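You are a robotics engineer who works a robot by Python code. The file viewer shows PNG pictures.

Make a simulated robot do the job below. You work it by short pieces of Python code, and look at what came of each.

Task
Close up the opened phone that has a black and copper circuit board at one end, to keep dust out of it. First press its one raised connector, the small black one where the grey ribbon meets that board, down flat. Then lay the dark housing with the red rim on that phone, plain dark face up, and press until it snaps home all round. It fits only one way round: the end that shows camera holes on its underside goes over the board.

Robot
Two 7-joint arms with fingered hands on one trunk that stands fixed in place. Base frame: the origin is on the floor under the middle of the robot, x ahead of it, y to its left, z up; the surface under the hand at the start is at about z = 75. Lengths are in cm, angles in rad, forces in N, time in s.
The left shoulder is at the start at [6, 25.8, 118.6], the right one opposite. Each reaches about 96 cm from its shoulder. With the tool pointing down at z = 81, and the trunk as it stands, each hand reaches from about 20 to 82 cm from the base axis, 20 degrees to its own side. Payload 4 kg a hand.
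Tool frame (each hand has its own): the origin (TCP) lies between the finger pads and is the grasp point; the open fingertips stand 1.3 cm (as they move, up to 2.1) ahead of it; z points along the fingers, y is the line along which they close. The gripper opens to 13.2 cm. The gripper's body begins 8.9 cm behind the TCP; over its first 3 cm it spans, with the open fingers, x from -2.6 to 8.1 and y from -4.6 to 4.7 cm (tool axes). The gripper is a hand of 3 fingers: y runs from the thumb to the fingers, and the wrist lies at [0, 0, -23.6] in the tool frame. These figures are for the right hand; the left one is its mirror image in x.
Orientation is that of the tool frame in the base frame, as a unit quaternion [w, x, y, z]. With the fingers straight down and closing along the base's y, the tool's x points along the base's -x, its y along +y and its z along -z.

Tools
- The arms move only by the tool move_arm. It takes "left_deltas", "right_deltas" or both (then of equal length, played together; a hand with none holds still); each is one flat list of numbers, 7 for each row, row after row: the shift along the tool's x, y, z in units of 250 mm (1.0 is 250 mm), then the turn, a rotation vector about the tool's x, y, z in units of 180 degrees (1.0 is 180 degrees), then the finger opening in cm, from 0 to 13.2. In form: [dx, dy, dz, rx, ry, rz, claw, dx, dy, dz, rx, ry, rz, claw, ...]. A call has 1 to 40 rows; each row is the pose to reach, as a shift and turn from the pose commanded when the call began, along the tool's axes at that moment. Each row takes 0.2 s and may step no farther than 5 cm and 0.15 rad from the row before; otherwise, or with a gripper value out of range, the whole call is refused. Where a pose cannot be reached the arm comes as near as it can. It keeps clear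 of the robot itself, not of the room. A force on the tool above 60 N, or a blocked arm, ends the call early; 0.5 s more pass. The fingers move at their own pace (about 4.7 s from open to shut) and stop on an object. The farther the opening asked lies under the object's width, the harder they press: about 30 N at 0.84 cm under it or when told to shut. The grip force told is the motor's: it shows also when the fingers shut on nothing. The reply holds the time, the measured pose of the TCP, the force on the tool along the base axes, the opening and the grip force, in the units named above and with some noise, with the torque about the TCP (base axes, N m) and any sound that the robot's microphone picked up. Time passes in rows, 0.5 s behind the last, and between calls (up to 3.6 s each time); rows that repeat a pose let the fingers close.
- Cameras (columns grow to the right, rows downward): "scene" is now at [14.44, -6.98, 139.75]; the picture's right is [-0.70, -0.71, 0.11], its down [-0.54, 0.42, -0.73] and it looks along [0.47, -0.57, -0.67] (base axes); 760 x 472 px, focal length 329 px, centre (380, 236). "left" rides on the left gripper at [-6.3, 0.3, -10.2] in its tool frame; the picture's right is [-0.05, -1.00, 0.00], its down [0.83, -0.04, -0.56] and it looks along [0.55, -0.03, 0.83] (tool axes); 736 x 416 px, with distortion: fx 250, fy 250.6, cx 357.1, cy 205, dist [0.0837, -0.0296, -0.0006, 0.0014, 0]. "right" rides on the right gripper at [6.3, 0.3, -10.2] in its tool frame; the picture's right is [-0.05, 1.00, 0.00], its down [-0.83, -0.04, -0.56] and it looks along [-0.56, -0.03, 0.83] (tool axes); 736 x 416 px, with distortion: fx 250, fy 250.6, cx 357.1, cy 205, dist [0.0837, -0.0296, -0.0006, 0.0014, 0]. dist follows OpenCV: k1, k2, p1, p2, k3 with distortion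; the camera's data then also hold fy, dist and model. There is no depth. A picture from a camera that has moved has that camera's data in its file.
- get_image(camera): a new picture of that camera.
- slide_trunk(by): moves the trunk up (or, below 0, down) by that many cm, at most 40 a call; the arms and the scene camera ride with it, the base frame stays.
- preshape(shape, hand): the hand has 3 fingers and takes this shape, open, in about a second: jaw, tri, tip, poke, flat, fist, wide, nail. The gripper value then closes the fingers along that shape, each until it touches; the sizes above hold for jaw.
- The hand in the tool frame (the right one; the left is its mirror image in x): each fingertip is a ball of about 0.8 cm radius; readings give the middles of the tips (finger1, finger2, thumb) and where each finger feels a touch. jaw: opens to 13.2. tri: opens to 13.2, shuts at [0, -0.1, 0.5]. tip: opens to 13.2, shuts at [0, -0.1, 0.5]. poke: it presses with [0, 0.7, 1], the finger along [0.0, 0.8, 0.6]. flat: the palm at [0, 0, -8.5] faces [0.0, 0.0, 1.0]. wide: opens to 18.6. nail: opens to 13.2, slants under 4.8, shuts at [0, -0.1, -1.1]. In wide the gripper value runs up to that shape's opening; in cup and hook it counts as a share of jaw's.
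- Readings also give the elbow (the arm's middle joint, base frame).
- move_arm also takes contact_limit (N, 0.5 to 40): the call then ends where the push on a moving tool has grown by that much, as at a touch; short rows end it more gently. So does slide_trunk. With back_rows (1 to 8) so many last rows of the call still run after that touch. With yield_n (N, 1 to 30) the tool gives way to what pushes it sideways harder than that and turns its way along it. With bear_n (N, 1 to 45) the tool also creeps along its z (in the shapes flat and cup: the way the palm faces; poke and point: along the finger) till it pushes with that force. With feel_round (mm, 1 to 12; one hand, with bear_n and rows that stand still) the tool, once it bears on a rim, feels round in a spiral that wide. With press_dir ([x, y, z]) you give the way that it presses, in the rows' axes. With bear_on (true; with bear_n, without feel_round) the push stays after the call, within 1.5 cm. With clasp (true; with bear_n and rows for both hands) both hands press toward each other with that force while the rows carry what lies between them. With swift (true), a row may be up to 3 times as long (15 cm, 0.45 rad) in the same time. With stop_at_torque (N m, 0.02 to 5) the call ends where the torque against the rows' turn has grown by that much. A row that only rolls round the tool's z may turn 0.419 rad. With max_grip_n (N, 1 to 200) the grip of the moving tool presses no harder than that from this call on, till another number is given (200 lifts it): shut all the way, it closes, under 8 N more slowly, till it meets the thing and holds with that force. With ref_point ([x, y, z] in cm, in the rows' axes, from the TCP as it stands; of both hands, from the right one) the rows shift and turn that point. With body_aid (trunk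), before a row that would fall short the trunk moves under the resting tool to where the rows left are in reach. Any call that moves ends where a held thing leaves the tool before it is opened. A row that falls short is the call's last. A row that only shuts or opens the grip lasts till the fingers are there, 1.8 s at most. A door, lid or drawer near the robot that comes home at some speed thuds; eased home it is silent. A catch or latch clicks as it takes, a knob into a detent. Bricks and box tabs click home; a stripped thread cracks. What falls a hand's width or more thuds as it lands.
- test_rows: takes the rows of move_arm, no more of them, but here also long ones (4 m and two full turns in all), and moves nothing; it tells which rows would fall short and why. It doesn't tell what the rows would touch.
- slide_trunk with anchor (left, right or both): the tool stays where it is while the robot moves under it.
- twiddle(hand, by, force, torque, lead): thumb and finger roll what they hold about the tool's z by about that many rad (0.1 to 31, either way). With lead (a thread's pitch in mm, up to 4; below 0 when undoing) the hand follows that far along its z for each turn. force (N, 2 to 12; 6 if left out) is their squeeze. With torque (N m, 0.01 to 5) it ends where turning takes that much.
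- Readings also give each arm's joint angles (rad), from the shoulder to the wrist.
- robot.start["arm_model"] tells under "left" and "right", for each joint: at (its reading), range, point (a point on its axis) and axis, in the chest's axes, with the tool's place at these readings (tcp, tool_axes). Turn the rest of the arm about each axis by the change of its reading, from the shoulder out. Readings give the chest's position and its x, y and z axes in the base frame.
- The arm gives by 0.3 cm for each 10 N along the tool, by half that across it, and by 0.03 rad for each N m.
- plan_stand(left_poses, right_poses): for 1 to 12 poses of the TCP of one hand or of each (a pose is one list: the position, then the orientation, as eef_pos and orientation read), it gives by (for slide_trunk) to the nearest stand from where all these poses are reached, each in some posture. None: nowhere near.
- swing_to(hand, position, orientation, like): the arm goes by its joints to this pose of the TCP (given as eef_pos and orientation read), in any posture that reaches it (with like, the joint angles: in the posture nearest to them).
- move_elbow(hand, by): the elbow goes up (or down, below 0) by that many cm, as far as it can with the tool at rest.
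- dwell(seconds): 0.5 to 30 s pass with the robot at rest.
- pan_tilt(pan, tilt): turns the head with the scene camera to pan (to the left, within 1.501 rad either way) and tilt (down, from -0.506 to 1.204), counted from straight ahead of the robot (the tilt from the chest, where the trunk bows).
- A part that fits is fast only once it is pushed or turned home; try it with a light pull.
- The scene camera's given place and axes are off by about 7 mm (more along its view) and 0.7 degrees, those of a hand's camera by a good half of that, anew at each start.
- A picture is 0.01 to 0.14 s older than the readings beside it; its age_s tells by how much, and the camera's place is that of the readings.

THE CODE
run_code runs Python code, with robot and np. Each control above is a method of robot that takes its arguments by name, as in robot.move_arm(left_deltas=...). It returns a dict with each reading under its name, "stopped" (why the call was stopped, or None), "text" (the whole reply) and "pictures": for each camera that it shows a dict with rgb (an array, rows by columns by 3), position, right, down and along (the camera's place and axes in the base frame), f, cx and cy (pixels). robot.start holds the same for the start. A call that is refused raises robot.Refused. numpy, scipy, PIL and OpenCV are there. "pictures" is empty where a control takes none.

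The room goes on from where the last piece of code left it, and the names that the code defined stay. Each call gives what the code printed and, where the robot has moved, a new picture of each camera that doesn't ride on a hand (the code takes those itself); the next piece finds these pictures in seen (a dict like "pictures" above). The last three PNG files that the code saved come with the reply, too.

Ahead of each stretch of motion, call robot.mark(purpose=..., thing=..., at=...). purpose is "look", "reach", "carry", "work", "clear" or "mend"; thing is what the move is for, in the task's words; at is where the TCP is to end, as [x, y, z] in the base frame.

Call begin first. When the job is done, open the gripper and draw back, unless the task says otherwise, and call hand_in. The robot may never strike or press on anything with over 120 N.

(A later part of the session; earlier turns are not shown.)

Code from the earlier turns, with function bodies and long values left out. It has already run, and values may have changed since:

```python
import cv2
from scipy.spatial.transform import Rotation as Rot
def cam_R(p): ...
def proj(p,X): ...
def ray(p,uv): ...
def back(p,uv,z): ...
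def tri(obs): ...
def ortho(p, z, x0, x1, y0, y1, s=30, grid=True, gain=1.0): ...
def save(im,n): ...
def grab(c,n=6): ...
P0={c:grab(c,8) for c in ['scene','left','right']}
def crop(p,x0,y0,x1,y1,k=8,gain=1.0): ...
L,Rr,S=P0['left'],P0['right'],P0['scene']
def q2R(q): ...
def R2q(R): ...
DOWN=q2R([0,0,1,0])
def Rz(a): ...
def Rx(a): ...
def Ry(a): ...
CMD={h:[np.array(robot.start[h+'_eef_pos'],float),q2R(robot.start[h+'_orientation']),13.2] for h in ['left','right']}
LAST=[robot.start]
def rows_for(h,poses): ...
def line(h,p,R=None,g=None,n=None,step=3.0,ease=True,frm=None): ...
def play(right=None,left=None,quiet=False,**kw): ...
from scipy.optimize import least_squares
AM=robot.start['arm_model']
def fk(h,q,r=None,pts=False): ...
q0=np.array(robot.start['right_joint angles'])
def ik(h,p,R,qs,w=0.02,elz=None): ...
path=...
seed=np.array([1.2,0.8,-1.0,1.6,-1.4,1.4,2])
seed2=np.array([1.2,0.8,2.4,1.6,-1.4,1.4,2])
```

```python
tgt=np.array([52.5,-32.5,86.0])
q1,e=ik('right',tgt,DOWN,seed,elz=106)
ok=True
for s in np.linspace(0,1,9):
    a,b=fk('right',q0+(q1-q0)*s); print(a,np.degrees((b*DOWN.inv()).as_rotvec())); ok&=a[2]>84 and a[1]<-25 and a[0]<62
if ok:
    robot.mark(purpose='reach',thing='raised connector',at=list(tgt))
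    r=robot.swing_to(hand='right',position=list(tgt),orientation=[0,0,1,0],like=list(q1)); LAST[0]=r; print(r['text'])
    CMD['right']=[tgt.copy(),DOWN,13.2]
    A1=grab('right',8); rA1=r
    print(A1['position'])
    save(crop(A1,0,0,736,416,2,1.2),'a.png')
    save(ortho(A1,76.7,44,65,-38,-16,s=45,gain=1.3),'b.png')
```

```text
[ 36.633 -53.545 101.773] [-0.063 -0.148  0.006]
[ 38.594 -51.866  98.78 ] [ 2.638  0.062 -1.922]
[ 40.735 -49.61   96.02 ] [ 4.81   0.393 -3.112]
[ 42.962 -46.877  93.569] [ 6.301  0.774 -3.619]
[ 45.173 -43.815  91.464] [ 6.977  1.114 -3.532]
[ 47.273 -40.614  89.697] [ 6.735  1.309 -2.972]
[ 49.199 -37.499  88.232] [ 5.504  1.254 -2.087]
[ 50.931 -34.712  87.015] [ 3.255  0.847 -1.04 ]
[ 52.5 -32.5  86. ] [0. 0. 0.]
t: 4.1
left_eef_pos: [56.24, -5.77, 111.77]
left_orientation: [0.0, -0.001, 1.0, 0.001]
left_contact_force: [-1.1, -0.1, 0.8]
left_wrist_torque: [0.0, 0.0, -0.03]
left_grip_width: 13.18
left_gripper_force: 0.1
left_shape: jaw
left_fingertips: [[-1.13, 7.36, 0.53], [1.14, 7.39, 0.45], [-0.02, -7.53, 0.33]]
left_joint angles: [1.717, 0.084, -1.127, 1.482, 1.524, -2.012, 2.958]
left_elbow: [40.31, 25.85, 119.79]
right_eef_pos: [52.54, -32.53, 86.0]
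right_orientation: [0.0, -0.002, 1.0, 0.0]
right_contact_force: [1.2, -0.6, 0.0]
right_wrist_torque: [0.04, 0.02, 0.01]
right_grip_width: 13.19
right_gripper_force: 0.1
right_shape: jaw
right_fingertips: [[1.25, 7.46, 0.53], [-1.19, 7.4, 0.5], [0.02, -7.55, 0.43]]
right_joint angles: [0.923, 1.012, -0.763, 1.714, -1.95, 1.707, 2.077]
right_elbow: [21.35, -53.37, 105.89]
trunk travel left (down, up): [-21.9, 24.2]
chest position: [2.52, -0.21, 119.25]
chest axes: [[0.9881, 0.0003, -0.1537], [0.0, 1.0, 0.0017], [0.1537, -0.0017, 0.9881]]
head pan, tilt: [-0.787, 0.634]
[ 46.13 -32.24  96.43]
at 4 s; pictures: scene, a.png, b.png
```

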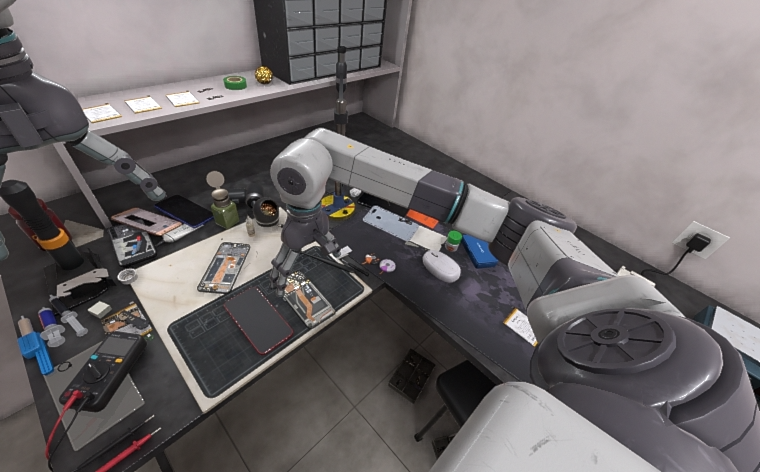

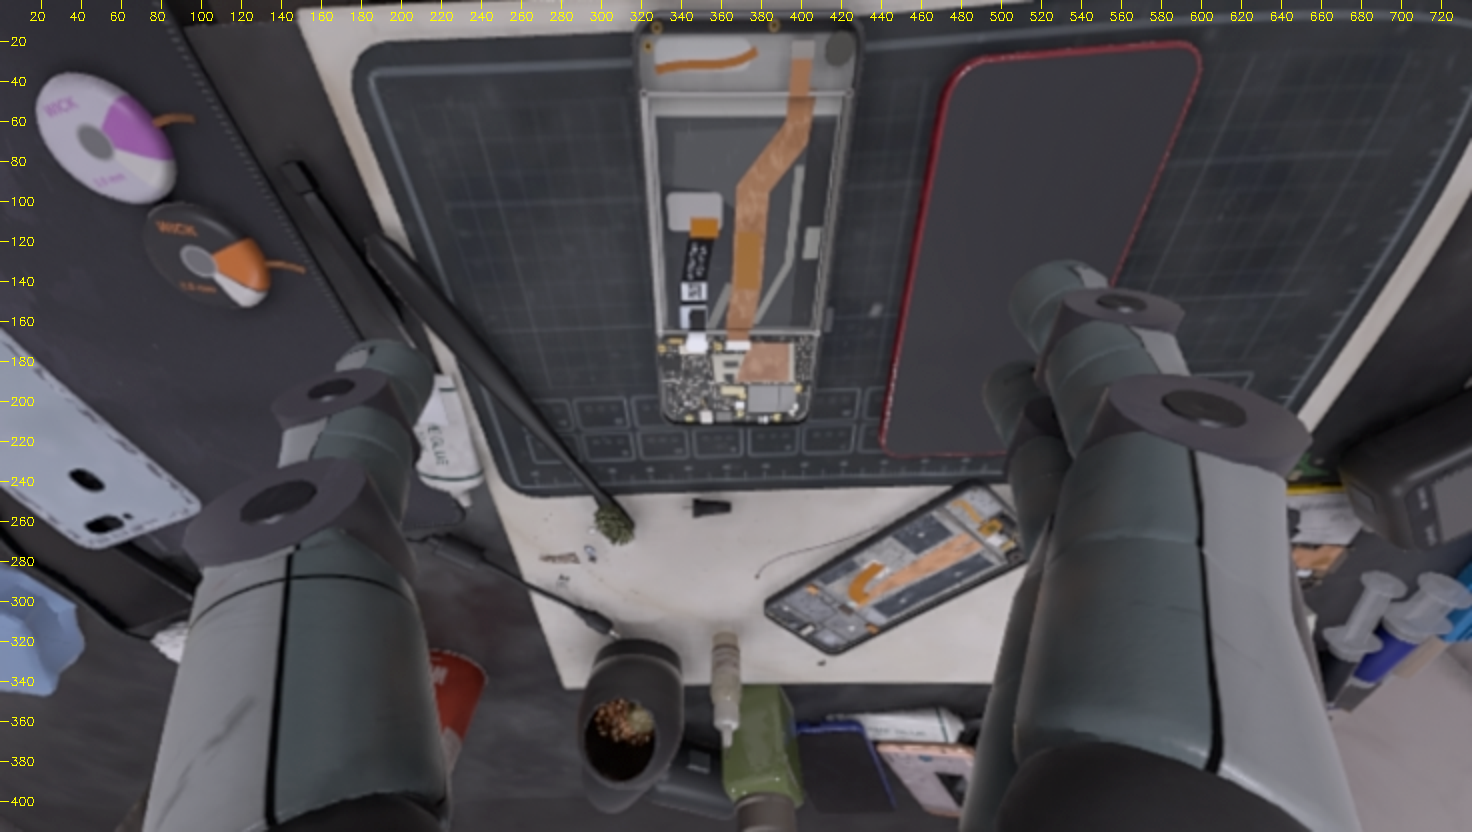

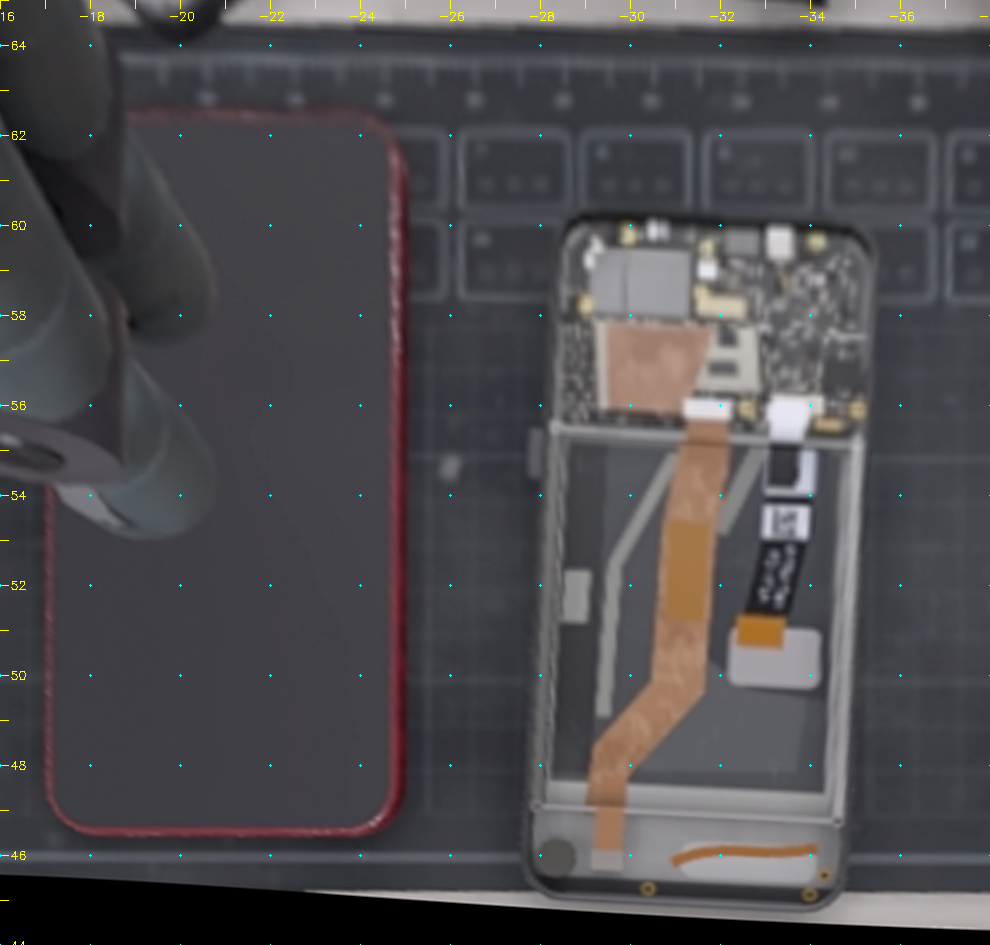

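```python
A1=grab('right',24)
L1=grab('left',24); S1=grab('scene',8)
save(crop(A1,322,128,392,192,15,1.2),'a.png')
save(crop(L1,505,62,555,112,18,1.2),'b.png')
save(crop(P0['right'],468,188,504,222,24,1.3),'c.png')
```

```text
at 4 s; pictures: a.png, b.png, c.png
```

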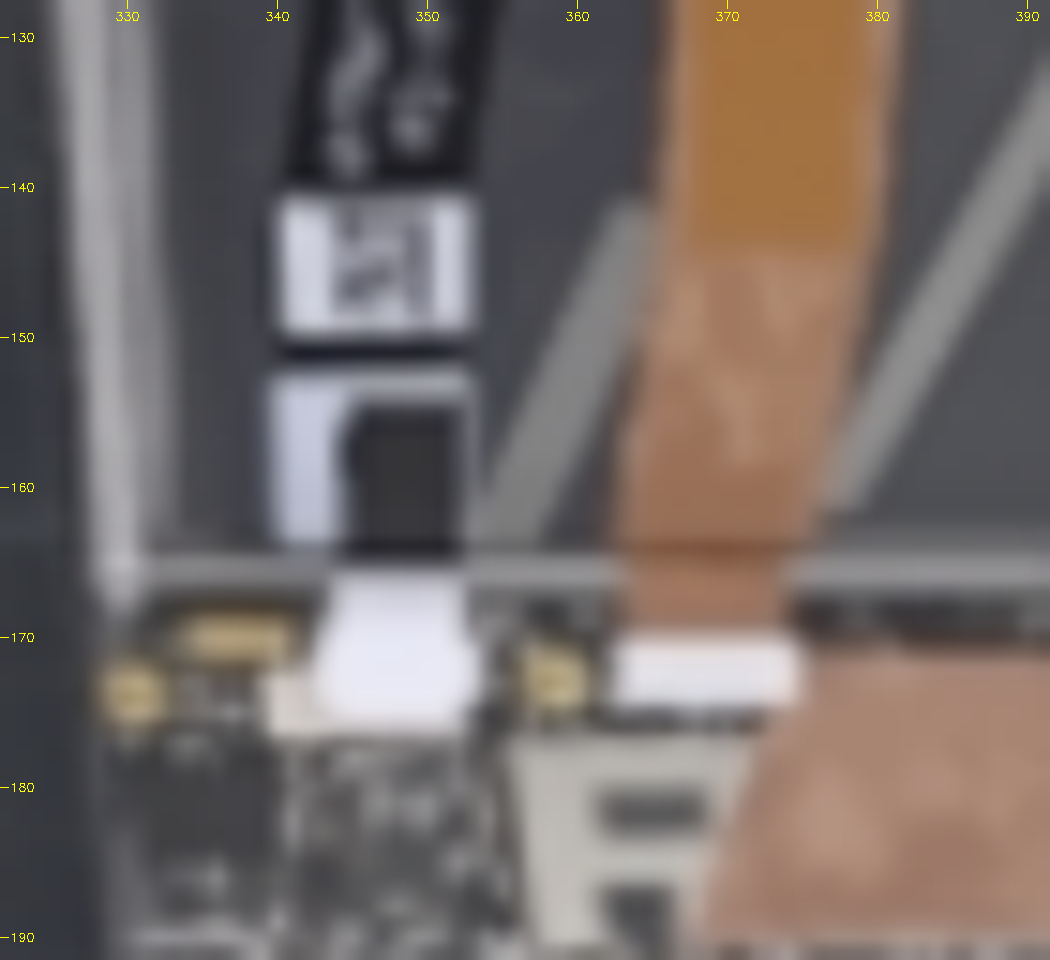

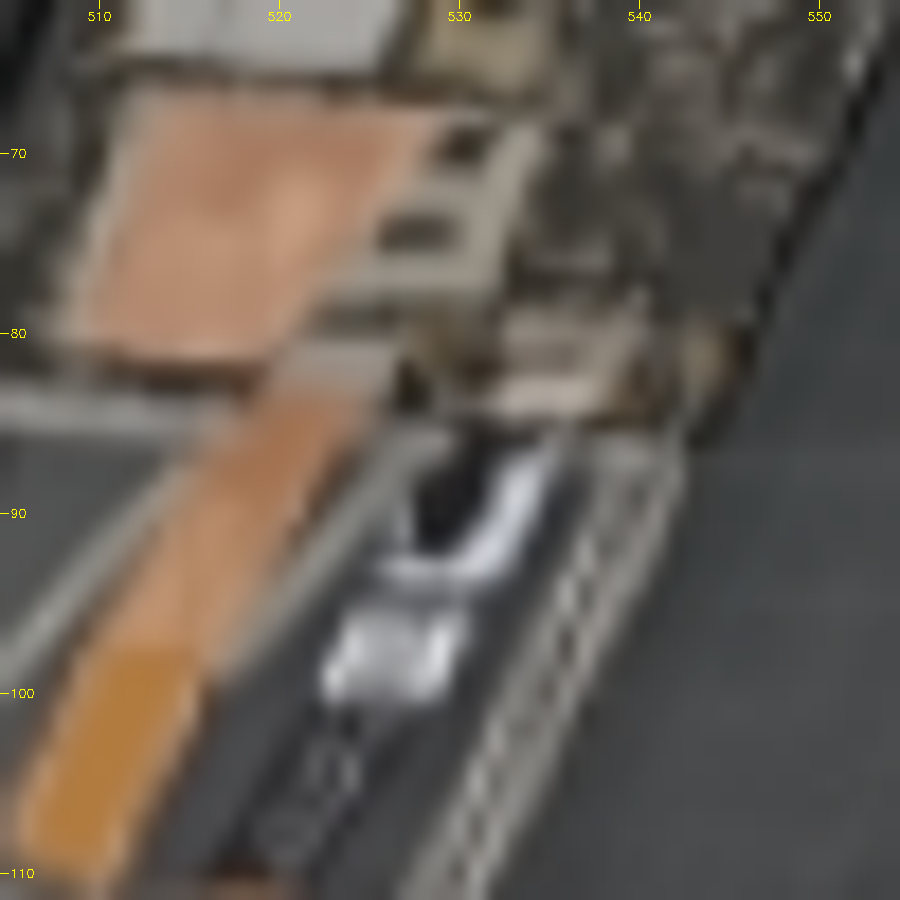

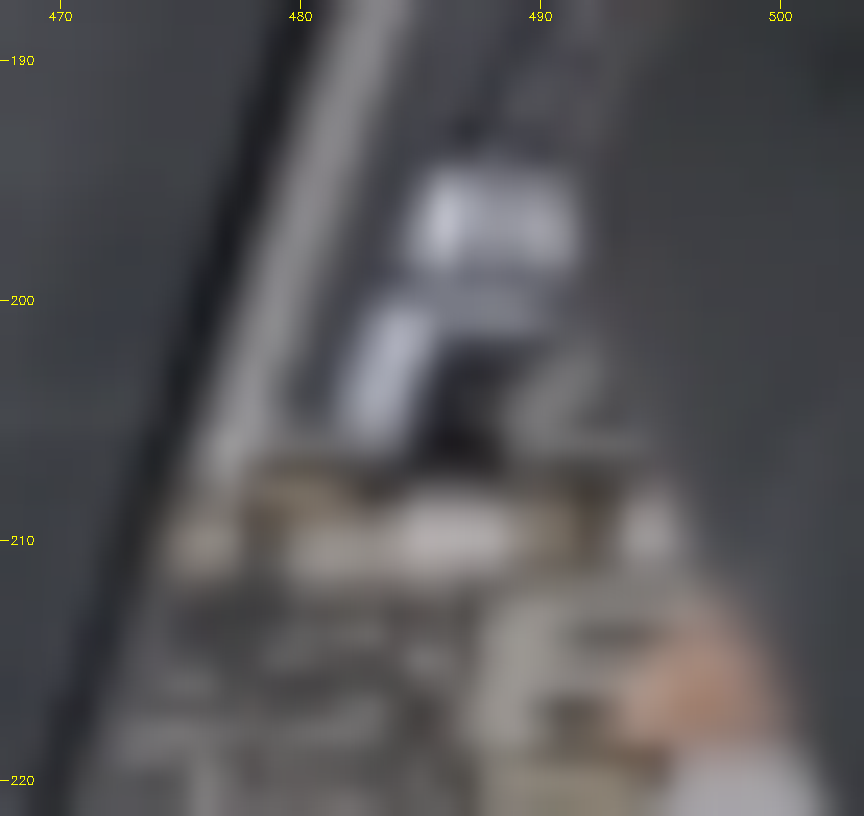

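```python
def tool_of(p,h='right'):
    # tool pose implied by the camera data
    sx=1 if h=='right' else -1
    p0=P0[h]; R0=q2R(robot.start[h+'_orientation']).as_matrix()
    return None
def sphere_outline(p,c,rad):
    o=np.array(p['position']); d=c-o; D=np.linalg.norm(d); d/=D
    a=np.cross(d,[0,1,0.1]); a/=np.linalg.norm(a); b=np.cross(d,a); t=np.linspace(0,2*np.pi,40)
    cc=o+d*(D-rad*rad/D); rr=rad*np.sqrt(1-rad*rad/D/D)
    return proj(p,cc+rr*(np.outer(np.cos(t),a)+np.outer(np.sin(t),b)))
def draw(im,uv,x0,y0,k,col=(0,255,0),closed=True):
    cv2.polylines(im,[np.round(((np.array(uv)-[x0,y0]+.5)*k-.5)*16).astype(np.int32)],closed,col,1,cv2.LINE_AA,4)
def tips(r,h='right'): return np.array(r[h+'_eef_pos'])+q2R(r[h+'_orientation']).apply(r[h+'_fingertips'])
ims=[]
for box in [(130,140,250,260),(470,110,590,230)]:
    im=crop(A1,*box,6,1.6)
    for c in tips(rA1): draw(im,sphere_outline(A1,c,0.8),box[0],box[1],6)
    ims.append(im)
save(np.hstack(ims),'a.png')
print(A1['right'],A1['down'],A1['along'],A1['position'])
Rt=q2R(rA1['right_orientation']); print(Rt.inv().apply(A1['position']-rA1['right_eef_pos']), Rt.inv().apply(cam_R(A1)))
Rt=q2R(robot.start['right_orientation']); print(Rt.inv().apply(P0['right']['position']-robot.start['right_eef_pos']), Rt.inv().apply(cam_R(P0['right'])))
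save(np.hstack([ortho(p,75.8,38,84,-62,-8,s=14,gain=1.5) for p in (P0['right'],A1)]),'b.png')
```

```text
[ 0.05   0.999 -0.   ] [ 0.831 -0.041  0.555] [ 0.554 -0.028 -0.832] [ 46.13 -32.24  96.43]
[  6.409   0.316 -10.43 ] [[-0.054  0.999  0.   ]
 [-0.831 -0.045 -0.555]
 [-0.554 -0.03   0.832]]
[  6.421   0.1   -10.234] [[-0.052  0.999 -0.   ]
 [-0.829 -0.044 -0.558]
 [-0.557 -0.029  0.83 ]]
at 4 s; pictures: a.png, b.png
```

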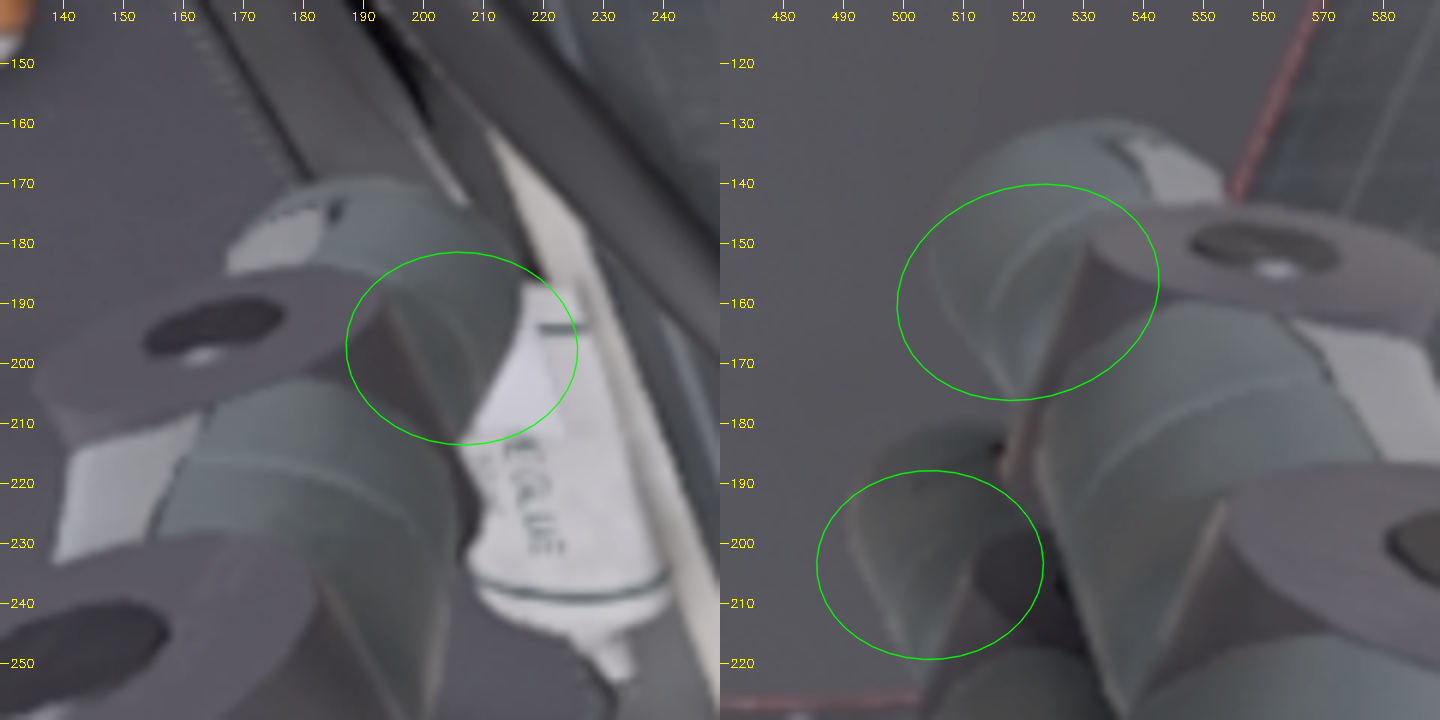

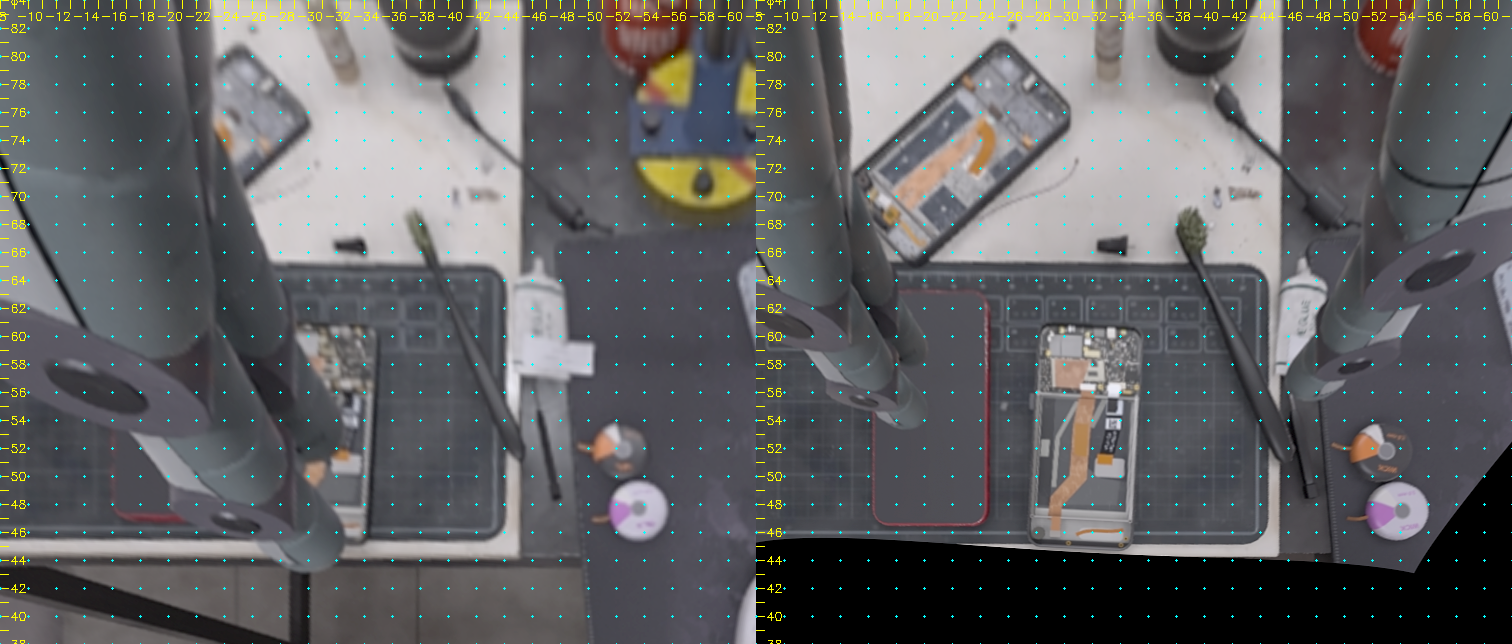

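```python
robot.mark(purpose='reach',thing='raised connector',at=[56.2,-33.5,79.5])
r=robot.preshape(shape='poke',hand='right'); LAST[0]=r; rA2=r
print('\n'.join(l for l in r['text'].split('\n') if not l.startswith('left')))
A2=grab('right',8); L2=grab('left',8)
print(A2['position'])
im=crop(A2,0,0,736,416,2,1.3)
for c in tips(r): draw(im,sphere_outline(A2,c,0.8),0,0,2)
save(im,'a.png')
im=crop(L2,440,0,736,200,4,1.3)
for c in tips(r): draw(im,sphere_outline(L2,c,0.8),440,0,4)
save(im,'b.png')
im=crop(L1,440,0,736,200,4,1.3)
for c in tips(rA1): draw(im,sphere_outline(L1,c,0.8),440,0,4)
save(im,'c.png')
```

```text
t: 5.7
right_eef_pos: [52.55, -32.55, 85.99]
right_orientation: [0.0, -0.002, 1.0, 0.0]
right_contact_force: [-0.8, 0.0, 0.9]
right_wrist_torque: [0.02, 0.01, -0.01]
right_grip_width: 0.01
right_gripper_force: 0.1
right_shape: poke
right_fingertips: [[1.27, 1.7, -1.87], [-1.16, 1.69, -1.96], [0.04, 2.7, -1.61]]
right_joint angles: [0.923, 1.012, -0.763, 1.714, -1.948, 1.707, 2.077]
right_elbow: [21.35, -53.37, 105.89]
trunk travel left (down, up): [-21.9, 24.2]
chest position: [2.53, -0.21, 119.25]
chest axes: [[0.9881, 0.0003, -0.1538], [0.0, 1.0, 0.0017], [0.1538, -0.0017, 0.9881]]
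head pan, tilt: [-0.787, 0.634]
[ 46.15 -32.26  96.42]
at 6 s; pictures: scene, a.png, b.png, c.png
```

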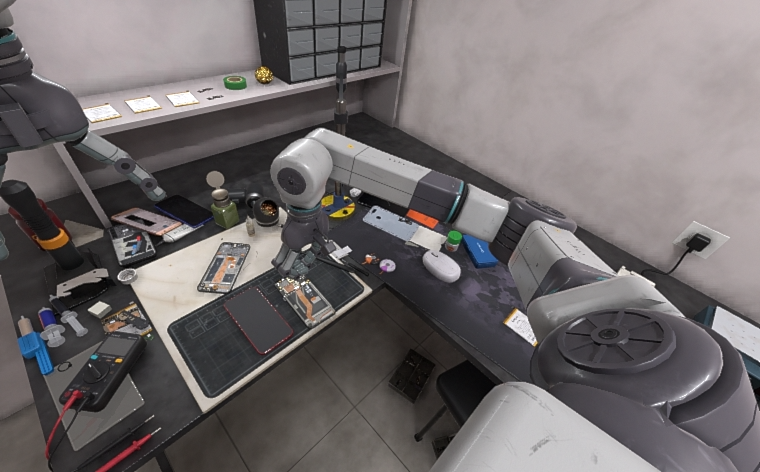

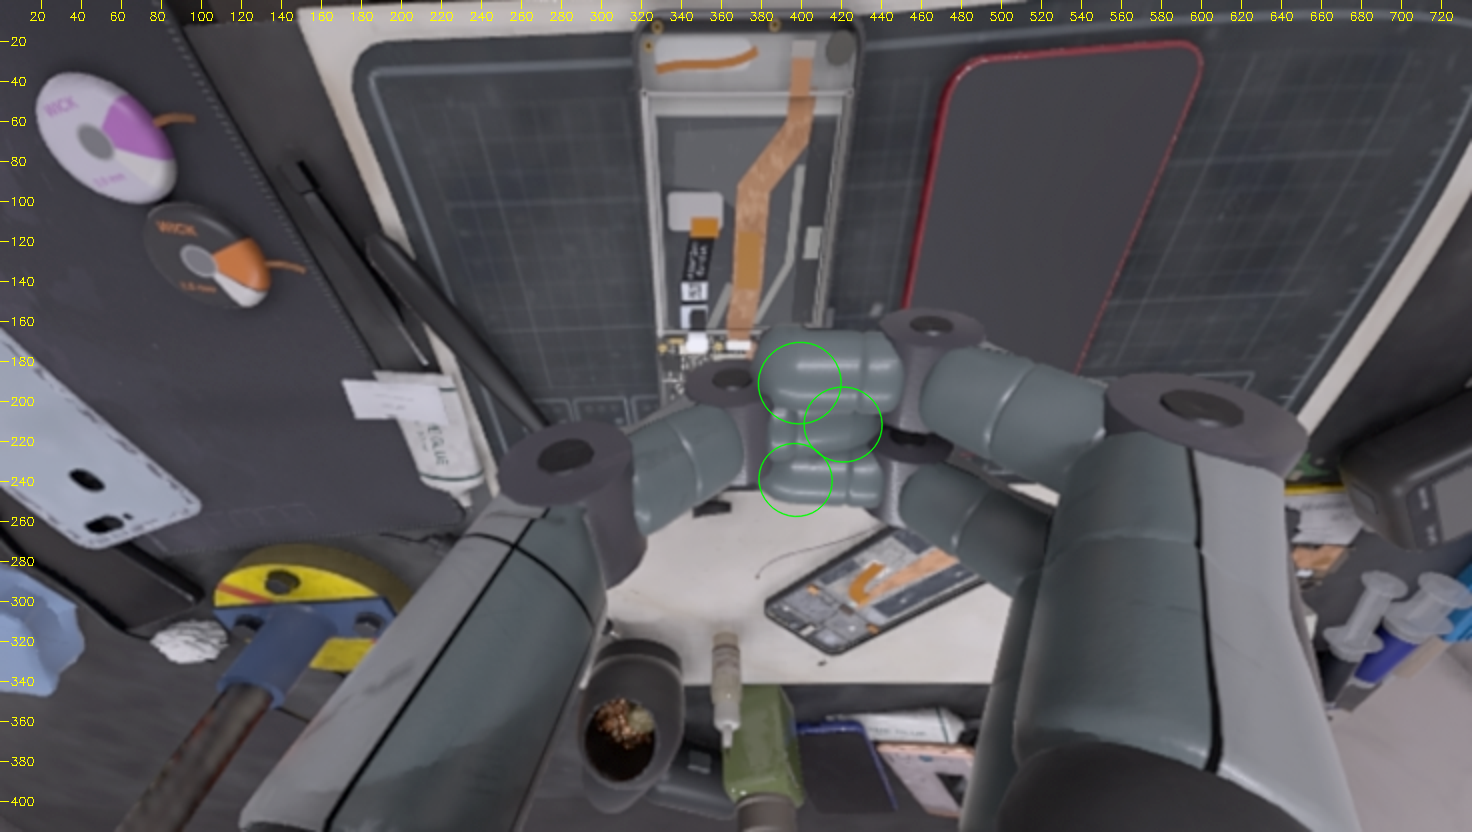

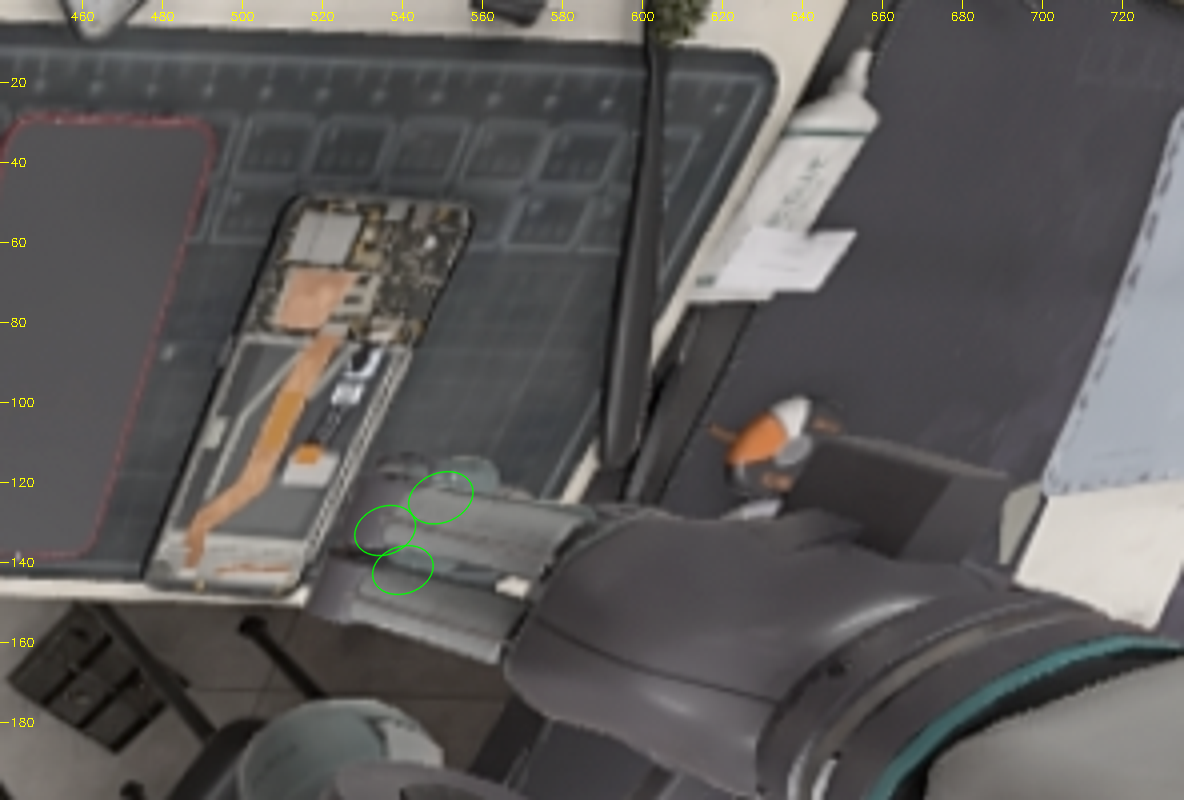

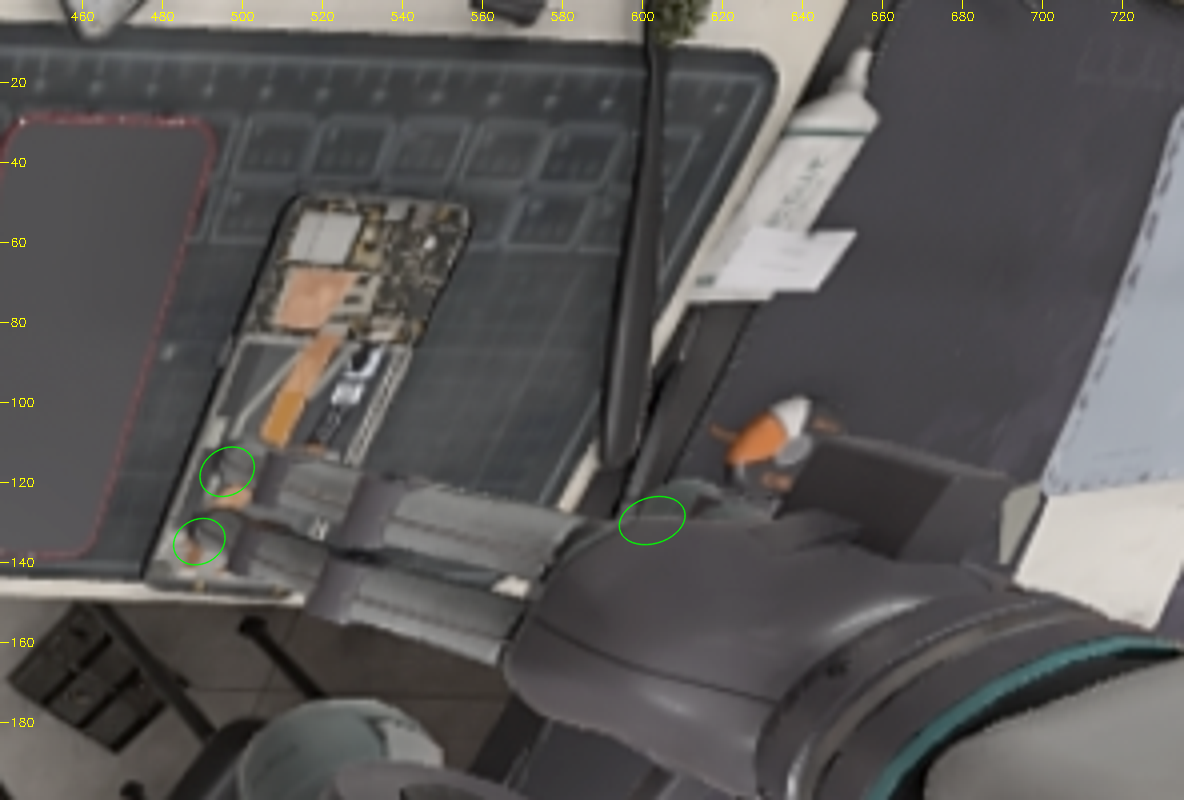

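```python
A2b=grab('right',4)
save(np.hstack([crop(A2,240,120,560,320,3,1.5),crop(A2b,240,120,560,320,3,1.5)]),'a.png')
print(robot.test_rows(right_deltas=[0,0,0.01,0,0,0,13.2])['text'])
save(crop(grab('scene',6),250,200,360,330,8,1.3),'b.png')
```

```text
every row is in reach
right fingertips at the last pose, as now bent (base frame): [[51.3, -30.8, 87.6], [53.7, -30.8, 87.6], [52.5, -29.9, 87.3]]
at 6 s; pictures: scene, a.png, b.png
```

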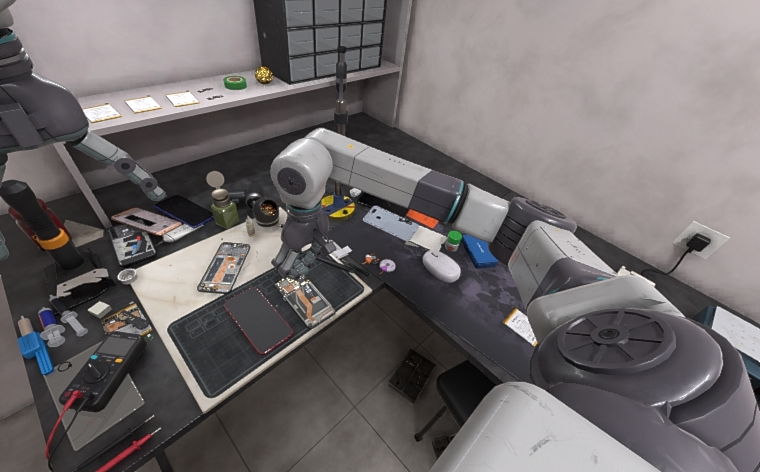

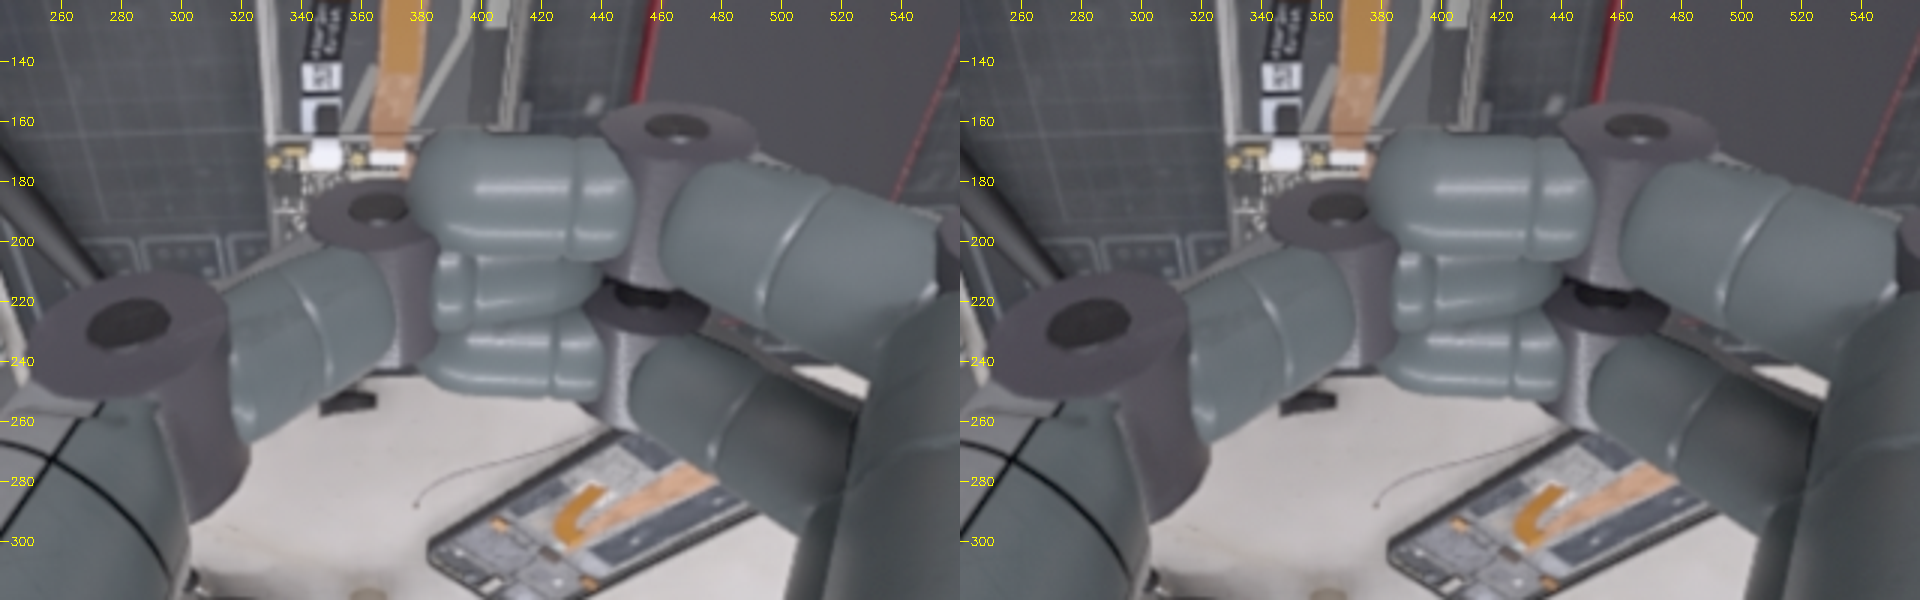

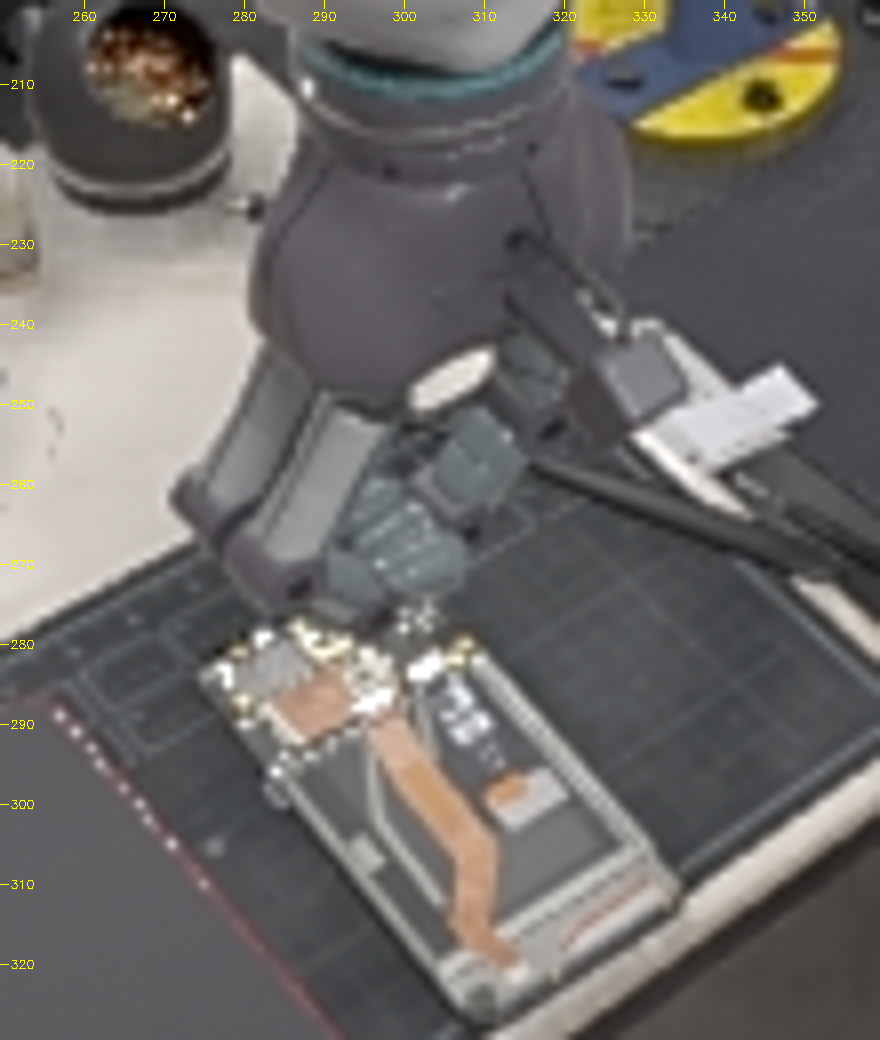

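```python
robot.mark(purpose='reach',thing='raised connector',at=[55.2,-33.3,81])
r=play(line('right',(55.2,-33.3,81),DOWN,13.2,n=6)); rA3=r
A3=grab('right',12); L3=grab('left',8)
print(A3['position'])
im=crop(A3,0,0,736,416,2,1.3)
for c in tips(r): draw(im,sphere_outline(A3,c,0.8),0,0,2)
save(im,'a.png')
```

```text
t: 7.4
right_eef_pos: [55.12, -33.32, 80.94]
right_orientation: [0.0, -0.002, 1.0, 0.0]
right_contact_force: [-0.1, 0.6, -0.7]
right_wrist_torque: [0.02, -0.01, -0.03]
right_grip_width: 0.01
right_gripper_force: 0.1
right_shape: poke
right_fingertips: [[1.2, 1.93, -2.22], [-1.29, 1.87, -2.18], [-0.08, 2.72, -2.1]]
right_joint angles: [0.904, 0.948, -0.801, 1.569, -2.012, 1.62, 1.998]
right_elbow: [22.46, -52.11, 104.46]
right joints allow a turn about the tool's z of: [1.047, -5.061]
chest position: [2.54, -0.21, 119.25]
[ 48.85 -33.06  91.41]
at 7 s; pictures: scene, a.png
```

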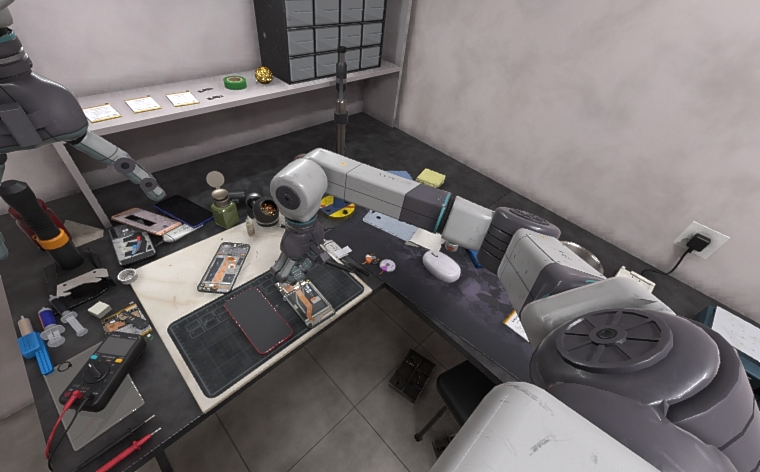

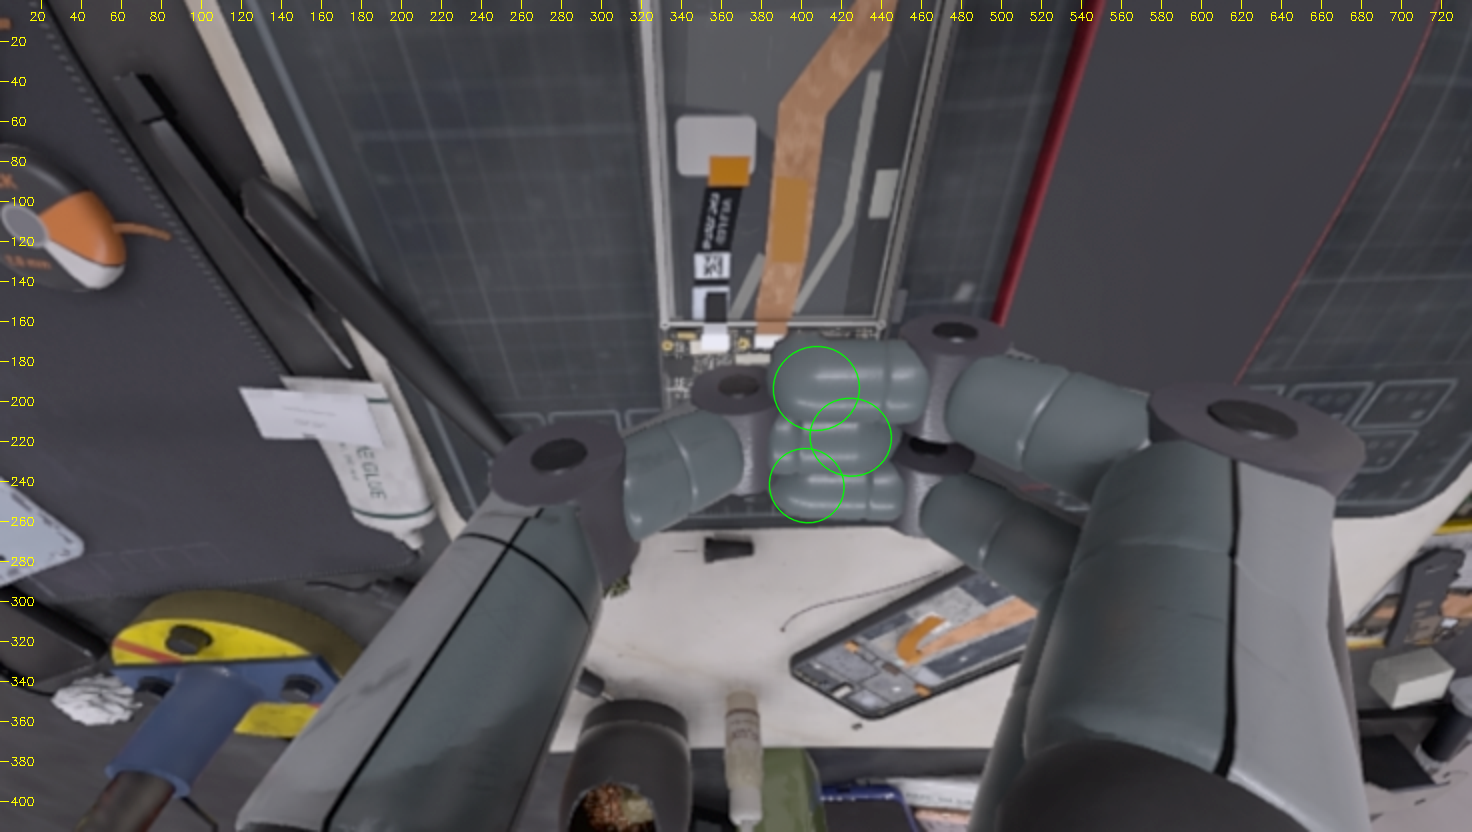

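```python
save(crop(A3,325,120,405,190,14,1.3),'a.png')
save(np.hstack([ortho(p,76.5,49,58,-37,-29,s=60,gain=1.4) for p in (P0['right'],A1,A3,L1)]),'b.png')
```

```text
at 7 s; pictures: a.png, b.png
```

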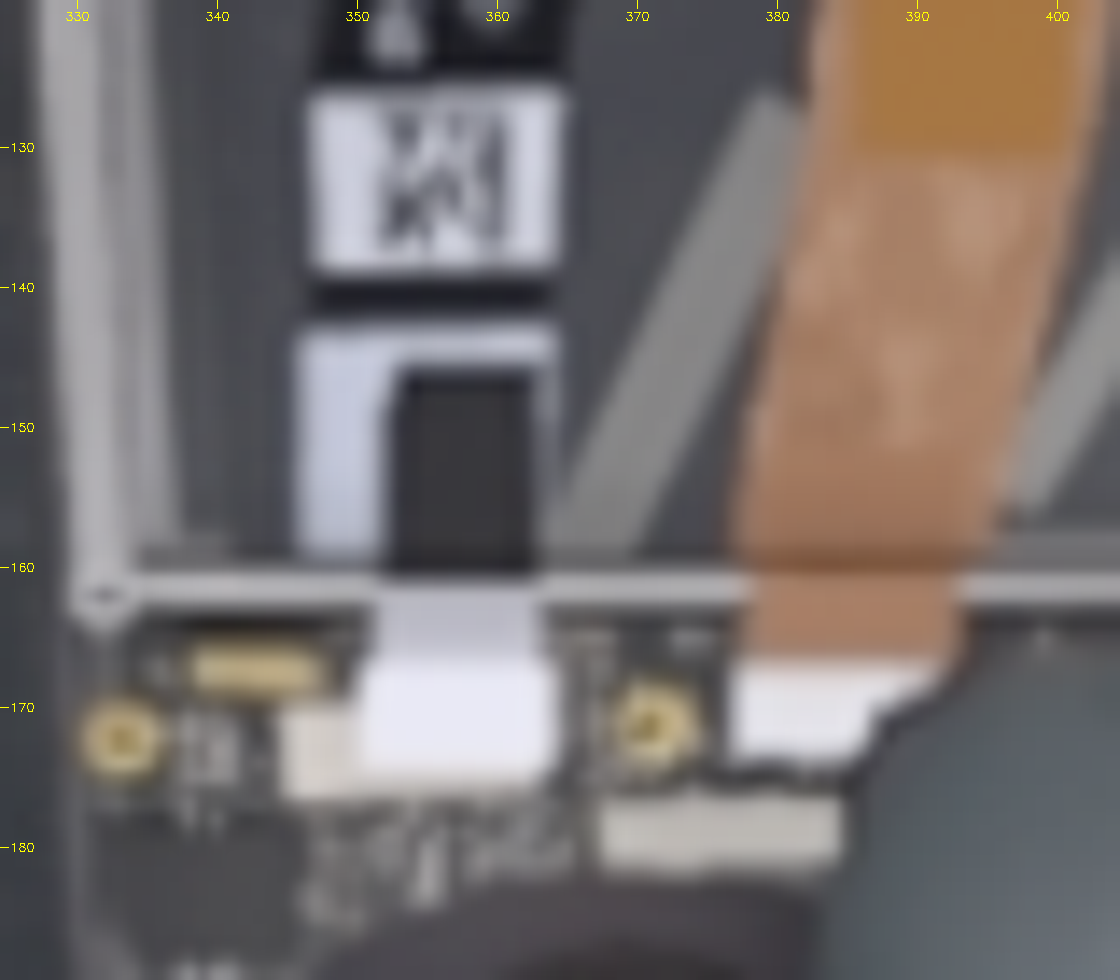

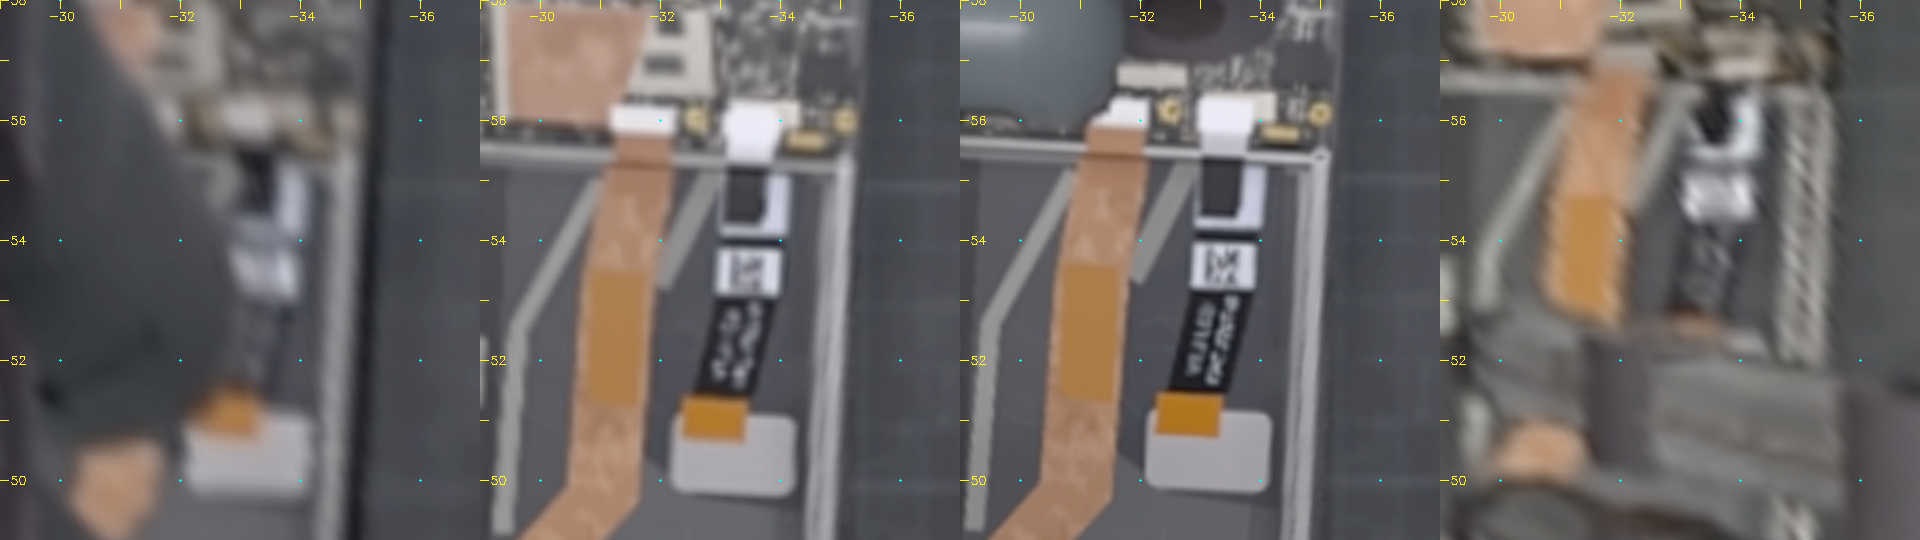

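```python
save(crop(A1,315,125,425,220,12,1.5),'a.png')
save(crop(A3,385,275,535,365,9,1.4),'b.png')
save(crop(L1,490,44,562,110,16,1.5),'c.png')
```

```text
at 7 s; pictures: a.png, b.png, c.png
```

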